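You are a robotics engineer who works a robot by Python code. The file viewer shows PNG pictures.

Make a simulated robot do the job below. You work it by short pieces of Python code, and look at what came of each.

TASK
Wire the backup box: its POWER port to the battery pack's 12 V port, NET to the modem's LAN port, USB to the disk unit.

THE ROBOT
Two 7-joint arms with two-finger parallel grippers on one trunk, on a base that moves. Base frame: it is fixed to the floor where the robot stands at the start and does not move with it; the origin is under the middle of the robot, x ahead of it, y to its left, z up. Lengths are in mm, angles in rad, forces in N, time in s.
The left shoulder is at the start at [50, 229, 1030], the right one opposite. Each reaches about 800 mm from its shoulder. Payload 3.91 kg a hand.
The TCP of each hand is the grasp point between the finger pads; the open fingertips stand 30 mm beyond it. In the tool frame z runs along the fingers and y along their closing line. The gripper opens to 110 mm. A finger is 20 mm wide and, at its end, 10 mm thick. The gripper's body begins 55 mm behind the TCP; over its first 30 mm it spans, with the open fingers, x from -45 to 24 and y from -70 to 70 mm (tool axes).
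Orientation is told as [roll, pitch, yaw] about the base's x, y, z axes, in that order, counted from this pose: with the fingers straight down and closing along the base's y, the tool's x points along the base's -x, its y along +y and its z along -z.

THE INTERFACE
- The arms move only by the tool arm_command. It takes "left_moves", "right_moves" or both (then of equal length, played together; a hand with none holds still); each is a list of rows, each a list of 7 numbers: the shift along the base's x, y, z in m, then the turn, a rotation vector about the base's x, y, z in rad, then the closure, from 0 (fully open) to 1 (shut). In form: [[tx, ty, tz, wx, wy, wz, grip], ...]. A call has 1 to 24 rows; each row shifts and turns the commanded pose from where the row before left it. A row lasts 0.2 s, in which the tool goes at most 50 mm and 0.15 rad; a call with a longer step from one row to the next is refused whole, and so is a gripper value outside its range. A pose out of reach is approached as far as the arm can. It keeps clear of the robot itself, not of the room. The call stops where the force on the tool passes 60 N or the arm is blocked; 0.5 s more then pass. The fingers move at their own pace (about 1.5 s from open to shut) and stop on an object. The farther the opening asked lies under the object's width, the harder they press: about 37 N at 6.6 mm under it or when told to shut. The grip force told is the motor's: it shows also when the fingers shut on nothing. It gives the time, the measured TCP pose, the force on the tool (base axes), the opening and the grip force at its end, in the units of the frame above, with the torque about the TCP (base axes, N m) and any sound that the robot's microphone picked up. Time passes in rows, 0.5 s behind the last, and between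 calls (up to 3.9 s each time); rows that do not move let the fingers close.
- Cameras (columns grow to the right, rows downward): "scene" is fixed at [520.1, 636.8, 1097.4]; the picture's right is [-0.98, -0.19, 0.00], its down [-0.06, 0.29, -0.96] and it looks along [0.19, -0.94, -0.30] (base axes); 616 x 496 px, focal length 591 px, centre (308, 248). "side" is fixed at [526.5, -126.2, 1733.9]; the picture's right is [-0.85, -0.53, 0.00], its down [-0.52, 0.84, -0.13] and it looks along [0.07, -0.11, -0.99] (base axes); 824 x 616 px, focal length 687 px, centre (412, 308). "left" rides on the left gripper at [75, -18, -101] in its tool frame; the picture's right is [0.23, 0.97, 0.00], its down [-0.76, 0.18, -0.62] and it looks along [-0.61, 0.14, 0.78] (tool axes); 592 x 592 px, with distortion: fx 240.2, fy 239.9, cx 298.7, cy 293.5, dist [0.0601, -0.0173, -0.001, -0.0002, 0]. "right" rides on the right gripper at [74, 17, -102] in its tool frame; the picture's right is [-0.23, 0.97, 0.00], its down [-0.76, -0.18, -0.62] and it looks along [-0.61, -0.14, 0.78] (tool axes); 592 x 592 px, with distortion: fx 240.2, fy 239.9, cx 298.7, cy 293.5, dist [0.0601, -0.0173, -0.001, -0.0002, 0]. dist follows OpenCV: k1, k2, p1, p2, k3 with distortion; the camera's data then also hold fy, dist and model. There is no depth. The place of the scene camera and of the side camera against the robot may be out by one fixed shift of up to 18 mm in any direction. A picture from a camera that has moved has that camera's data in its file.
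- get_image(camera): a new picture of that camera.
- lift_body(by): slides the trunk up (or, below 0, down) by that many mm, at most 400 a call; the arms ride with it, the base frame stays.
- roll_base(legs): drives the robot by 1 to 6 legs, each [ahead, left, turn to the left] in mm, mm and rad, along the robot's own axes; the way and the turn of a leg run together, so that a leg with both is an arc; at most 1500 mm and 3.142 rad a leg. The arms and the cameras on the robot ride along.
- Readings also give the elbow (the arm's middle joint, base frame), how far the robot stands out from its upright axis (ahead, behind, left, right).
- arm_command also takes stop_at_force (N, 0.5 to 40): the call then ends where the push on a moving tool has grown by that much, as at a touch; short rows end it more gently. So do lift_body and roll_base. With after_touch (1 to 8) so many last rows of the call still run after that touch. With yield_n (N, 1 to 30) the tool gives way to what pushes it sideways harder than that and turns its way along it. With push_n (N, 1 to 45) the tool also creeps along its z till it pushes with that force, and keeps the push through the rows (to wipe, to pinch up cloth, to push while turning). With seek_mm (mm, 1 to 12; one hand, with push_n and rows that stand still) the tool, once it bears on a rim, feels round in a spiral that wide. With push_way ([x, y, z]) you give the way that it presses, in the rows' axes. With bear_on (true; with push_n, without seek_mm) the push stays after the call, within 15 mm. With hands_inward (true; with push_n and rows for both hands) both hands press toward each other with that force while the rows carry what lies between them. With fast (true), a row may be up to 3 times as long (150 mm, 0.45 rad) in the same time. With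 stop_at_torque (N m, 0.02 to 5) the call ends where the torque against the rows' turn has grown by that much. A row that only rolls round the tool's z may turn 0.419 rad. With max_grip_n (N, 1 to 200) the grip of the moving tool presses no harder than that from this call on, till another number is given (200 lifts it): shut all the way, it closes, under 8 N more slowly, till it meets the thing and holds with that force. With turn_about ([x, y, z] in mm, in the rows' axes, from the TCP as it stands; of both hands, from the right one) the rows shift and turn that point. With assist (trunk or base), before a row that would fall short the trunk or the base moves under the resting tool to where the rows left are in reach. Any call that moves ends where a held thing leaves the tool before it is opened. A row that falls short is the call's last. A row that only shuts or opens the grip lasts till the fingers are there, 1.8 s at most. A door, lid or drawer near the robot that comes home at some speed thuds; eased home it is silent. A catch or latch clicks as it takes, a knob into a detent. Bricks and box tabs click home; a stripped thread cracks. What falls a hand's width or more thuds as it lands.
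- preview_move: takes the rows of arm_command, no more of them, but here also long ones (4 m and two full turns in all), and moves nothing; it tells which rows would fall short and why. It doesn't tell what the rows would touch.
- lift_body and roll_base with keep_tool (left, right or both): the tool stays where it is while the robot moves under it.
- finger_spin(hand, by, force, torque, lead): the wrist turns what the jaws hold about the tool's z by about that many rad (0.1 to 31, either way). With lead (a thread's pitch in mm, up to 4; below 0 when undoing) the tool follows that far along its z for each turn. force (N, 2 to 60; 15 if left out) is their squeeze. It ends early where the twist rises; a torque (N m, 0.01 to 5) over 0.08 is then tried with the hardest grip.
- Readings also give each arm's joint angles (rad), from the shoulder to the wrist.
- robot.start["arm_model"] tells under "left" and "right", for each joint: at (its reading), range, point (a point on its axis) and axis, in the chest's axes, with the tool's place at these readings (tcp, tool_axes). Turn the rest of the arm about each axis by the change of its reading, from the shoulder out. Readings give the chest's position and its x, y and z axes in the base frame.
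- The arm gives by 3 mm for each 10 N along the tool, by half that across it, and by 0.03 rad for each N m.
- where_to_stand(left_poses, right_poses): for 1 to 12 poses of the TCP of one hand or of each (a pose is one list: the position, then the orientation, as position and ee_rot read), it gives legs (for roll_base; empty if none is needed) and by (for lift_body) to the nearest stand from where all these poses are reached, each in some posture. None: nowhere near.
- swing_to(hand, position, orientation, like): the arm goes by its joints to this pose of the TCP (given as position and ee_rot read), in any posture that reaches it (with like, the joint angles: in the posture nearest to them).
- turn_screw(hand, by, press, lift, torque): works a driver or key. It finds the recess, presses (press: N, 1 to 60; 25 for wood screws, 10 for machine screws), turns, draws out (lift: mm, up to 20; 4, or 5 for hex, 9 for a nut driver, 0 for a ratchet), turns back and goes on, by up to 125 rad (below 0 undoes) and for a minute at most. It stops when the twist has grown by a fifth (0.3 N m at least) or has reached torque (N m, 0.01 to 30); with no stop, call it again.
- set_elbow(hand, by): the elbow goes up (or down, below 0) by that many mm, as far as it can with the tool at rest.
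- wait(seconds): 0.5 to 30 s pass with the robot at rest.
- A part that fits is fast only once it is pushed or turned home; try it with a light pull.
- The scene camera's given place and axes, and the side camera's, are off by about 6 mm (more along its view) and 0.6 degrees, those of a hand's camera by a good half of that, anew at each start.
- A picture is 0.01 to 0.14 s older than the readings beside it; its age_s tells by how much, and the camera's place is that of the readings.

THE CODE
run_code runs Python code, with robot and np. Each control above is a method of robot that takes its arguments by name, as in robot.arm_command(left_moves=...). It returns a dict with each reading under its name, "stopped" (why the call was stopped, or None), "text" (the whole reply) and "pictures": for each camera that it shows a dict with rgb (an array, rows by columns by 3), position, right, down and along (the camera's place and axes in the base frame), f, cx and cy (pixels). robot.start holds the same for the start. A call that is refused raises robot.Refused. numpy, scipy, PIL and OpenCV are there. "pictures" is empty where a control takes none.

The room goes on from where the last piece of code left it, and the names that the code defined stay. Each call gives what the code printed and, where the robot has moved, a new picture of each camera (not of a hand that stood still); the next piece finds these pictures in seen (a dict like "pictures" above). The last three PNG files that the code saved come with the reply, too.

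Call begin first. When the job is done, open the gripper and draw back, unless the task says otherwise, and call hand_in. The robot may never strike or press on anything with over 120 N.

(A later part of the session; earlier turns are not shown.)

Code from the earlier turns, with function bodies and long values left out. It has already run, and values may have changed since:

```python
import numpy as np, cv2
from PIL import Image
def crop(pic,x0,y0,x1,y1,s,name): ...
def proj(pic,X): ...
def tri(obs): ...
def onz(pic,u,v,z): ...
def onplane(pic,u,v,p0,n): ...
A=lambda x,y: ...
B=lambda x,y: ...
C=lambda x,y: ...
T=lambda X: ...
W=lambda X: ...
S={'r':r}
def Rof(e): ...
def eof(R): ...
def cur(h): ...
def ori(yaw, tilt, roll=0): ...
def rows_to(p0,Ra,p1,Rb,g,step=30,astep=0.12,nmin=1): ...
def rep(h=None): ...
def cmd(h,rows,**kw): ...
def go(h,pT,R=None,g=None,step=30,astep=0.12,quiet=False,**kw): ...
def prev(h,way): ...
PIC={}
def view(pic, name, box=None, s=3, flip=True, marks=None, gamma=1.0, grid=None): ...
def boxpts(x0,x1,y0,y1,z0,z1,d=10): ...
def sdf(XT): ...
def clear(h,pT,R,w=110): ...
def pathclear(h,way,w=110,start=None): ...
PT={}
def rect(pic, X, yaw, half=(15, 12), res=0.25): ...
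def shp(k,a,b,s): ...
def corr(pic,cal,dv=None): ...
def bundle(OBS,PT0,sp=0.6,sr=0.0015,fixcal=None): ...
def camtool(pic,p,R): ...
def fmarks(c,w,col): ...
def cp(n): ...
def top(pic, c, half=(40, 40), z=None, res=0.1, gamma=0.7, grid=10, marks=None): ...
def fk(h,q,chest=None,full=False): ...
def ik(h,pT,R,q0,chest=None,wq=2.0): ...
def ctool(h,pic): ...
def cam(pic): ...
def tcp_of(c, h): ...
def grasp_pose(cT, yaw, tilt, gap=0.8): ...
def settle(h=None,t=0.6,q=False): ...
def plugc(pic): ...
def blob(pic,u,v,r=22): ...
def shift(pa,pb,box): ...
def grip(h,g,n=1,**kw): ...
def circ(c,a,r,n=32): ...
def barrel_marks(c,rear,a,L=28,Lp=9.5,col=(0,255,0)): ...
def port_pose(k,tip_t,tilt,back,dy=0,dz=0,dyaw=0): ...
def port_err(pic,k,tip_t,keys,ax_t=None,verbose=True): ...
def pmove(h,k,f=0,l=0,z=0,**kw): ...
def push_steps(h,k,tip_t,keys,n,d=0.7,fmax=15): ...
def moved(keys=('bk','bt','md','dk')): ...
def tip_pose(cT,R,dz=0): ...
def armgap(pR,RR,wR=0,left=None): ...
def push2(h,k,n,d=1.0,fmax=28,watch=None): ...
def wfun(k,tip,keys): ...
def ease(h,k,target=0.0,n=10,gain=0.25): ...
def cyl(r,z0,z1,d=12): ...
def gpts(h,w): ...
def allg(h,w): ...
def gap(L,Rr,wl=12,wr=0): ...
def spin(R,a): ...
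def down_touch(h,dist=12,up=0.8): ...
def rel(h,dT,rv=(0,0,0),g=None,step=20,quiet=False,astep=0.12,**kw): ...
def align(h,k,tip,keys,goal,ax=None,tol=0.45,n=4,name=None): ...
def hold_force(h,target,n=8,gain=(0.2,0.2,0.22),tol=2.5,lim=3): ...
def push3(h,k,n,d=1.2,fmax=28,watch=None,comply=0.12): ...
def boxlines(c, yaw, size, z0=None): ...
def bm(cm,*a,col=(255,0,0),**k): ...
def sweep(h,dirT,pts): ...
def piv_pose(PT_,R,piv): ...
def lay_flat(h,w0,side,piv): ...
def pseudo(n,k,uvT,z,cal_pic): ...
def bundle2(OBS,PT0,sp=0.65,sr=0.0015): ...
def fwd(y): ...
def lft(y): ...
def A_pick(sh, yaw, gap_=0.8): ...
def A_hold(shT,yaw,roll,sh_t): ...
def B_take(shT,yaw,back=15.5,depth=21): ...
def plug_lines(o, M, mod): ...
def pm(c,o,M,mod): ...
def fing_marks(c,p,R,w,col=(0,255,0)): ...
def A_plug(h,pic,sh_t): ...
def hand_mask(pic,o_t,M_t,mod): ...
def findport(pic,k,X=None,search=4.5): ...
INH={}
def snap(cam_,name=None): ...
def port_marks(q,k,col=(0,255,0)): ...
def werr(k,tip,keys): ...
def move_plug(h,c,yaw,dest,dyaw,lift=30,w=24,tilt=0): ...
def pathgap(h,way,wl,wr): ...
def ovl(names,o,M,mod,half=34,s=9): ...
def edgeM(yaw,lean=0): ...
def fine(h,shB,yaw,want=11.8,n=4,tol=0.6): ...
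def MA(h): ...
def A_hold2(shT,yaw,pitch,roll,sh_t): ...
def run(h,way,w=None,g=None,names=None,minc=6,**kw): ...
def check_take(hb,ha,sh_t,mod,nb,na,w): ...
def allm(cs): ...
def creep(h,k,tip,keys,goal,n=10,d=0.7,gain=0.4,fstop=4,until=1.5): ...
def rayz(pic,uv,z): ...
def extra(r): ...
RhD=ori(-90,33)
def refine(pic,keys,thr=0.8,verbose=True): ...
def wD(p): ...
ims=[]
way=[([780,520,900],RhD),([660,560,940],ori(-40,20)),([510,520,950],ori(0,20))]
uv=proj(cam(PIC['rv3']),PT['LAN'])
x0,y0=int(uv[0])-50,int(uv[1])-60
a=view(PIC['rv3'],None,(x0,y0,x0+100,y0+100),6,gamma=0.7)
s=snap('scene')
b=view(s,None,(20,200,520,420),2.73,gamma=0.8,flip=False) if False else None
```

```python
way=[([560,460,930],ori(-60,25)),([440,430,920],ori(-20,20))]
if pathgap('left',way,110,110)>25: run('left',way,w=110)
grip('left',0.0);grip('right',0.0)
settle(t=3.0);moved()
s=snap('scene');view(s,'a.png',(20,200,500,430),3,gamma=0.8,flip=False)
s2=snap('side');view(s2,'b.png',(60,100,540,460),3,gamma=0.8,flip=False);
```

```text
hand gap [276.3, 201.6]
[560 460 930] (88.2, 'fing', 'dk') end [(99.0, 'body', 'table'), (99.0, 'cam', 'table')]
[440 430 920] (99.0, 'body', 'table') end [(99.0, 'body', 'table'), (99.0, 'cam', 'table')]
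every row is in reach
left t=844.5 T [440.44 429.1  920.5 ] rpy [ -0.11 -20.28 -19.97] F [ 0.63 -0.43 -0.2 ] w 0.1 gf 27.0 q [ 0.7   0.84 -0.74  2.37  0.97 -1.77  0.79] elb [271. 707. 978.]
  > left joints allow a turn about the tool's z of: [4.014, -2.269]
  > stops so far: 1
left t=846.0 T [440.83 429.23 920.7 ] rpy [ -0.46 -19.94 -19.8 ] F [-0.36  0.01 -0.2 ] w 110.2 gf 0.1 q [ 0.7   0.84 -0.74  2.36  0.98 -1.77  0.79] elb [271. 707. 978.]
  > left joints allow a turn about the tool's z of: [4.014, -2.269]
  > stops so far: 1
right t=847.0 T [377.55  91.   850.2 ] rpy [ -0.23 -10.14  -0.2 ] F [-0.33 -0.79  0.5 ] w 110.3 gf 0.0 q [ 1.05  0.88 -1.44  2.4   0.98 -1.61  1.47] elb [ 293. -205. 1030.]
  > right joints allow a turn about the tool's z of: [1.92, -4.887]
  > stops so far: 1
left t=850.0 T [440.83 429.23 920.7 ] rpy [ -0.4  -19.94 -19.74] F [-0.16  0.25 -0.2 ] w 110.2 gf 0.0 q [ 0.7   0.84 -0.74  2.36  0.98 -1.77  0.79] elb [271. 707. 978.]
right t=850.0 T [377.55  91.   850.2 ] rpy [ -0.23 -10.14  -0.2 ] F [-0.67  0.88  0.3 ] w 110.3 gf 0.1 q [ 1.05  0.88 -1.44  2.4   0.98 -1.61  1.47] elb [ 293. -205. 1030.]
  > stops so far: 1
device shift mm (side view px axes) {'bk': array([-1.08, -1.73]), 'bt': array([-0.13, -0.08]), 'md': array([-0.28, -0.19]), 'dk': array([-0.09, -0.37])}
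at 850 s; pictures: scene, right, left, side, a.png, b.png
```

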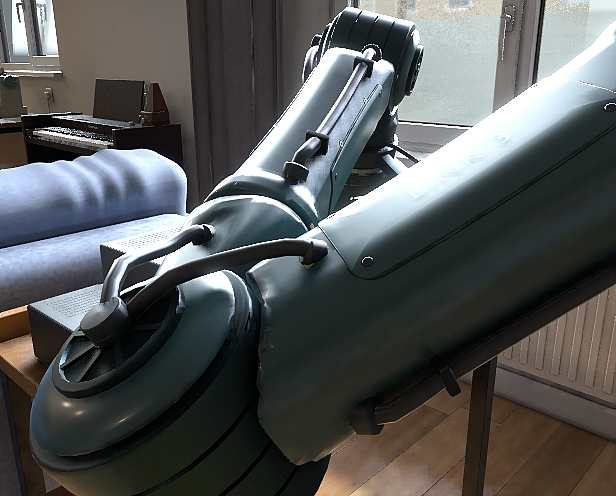

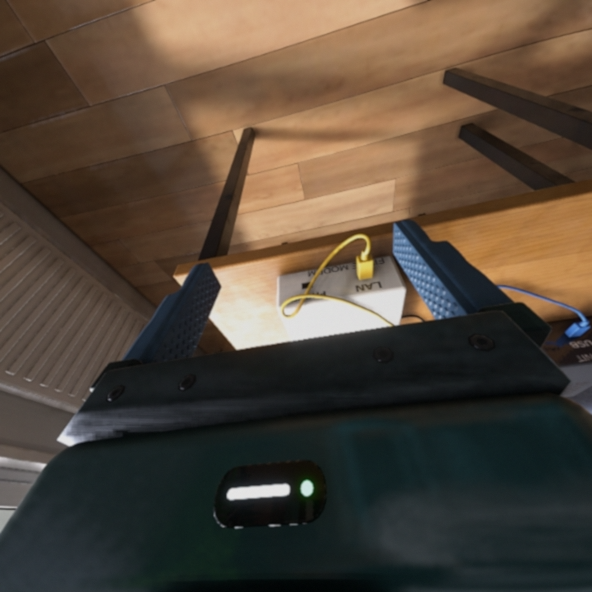

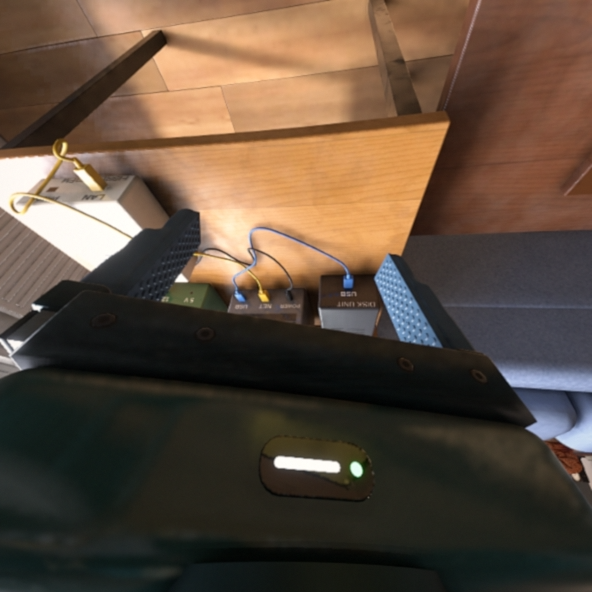

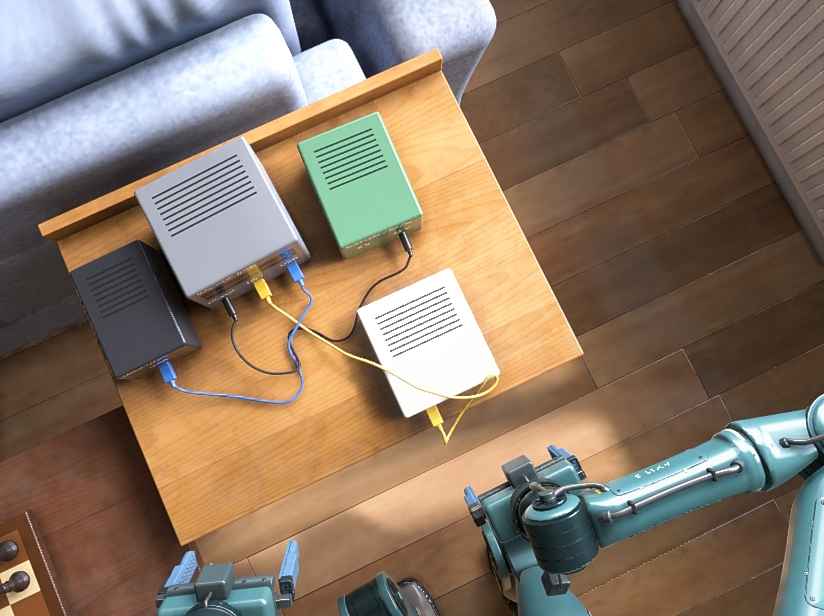

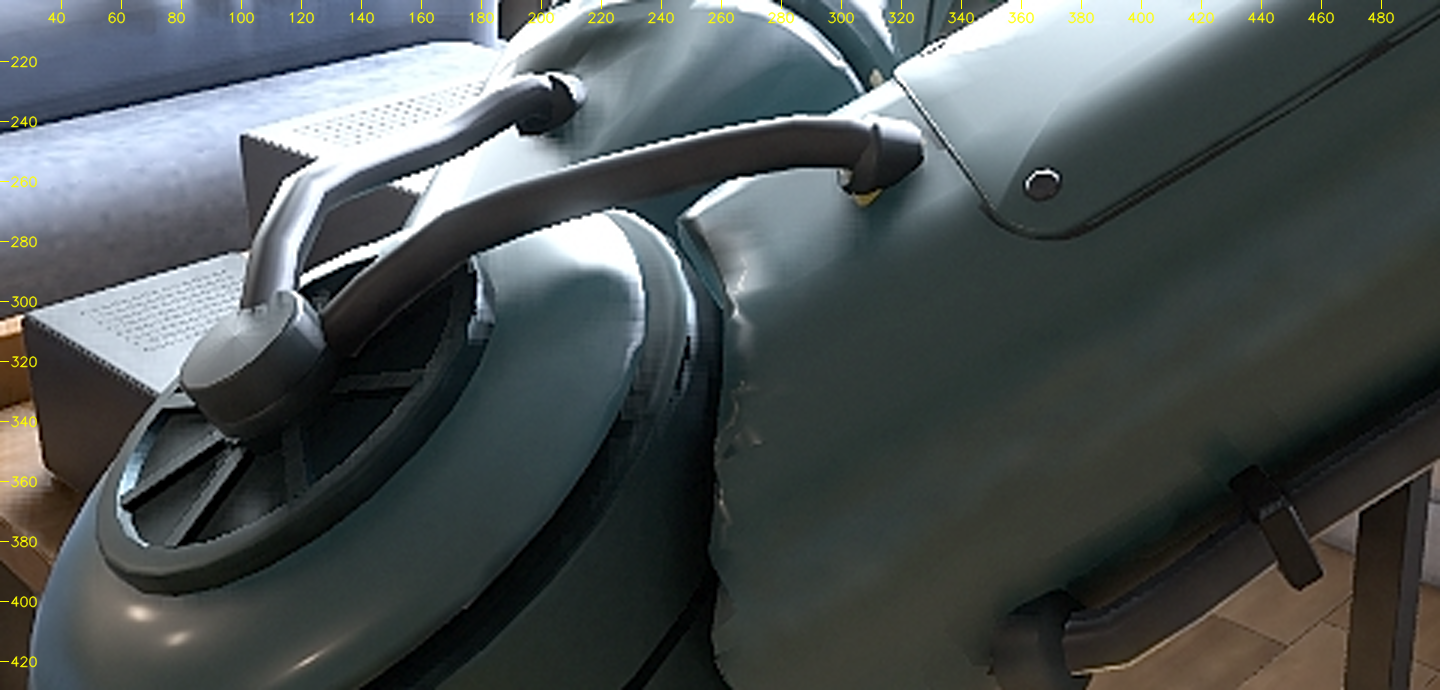

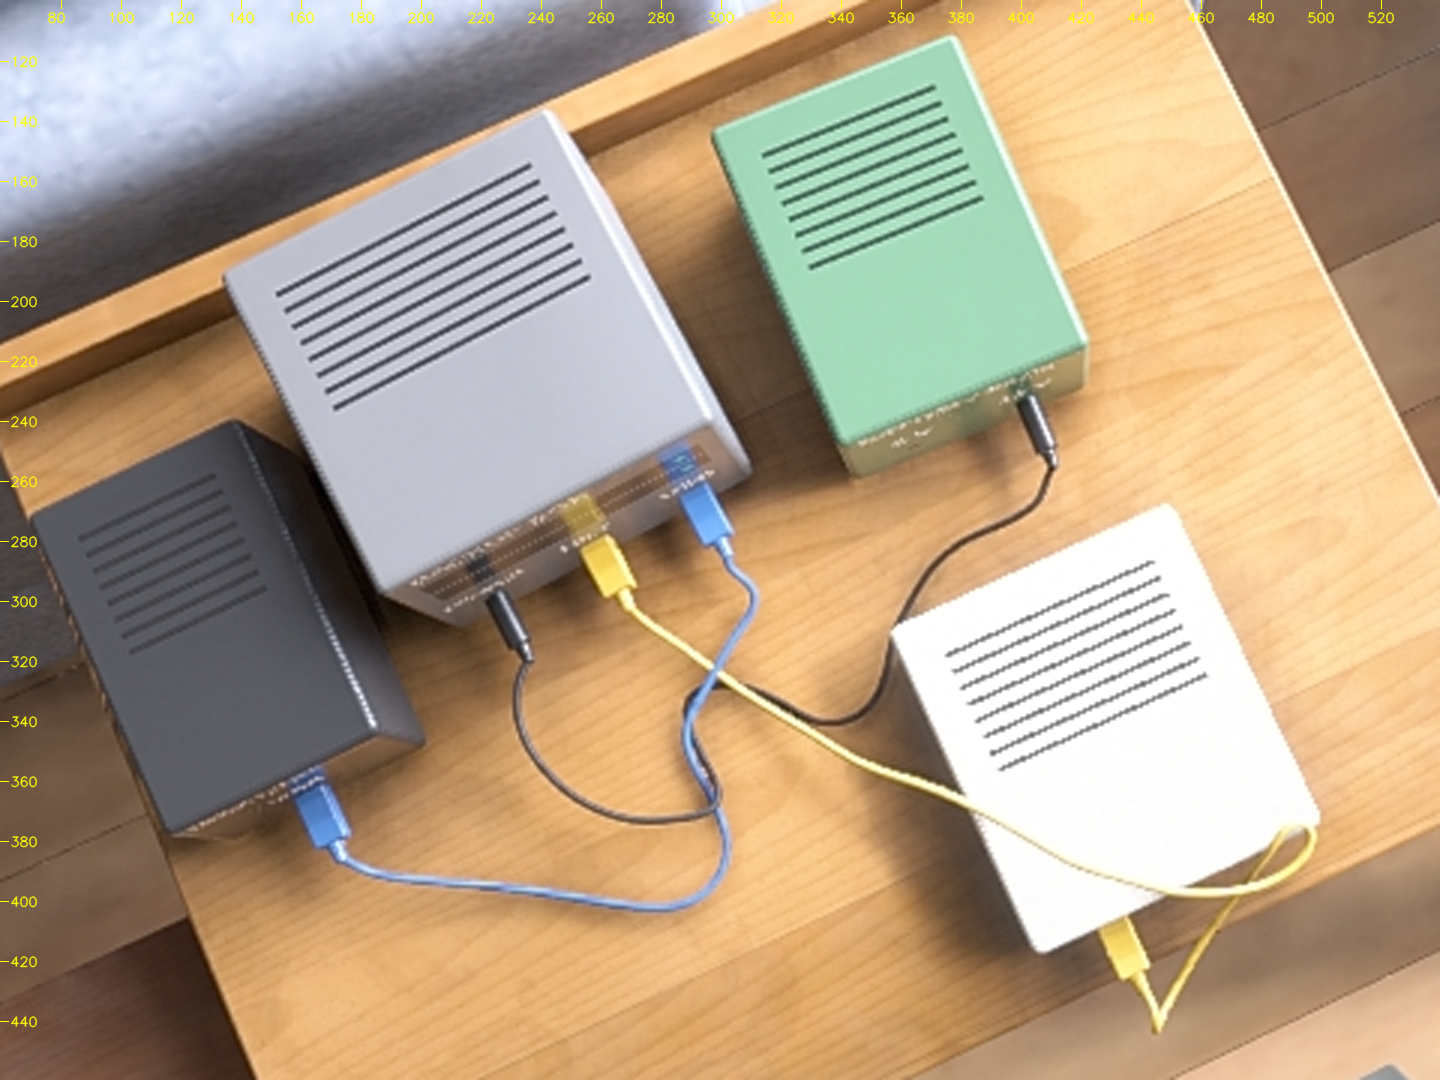

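Request:
hand_in()

```text
Handed in.
```

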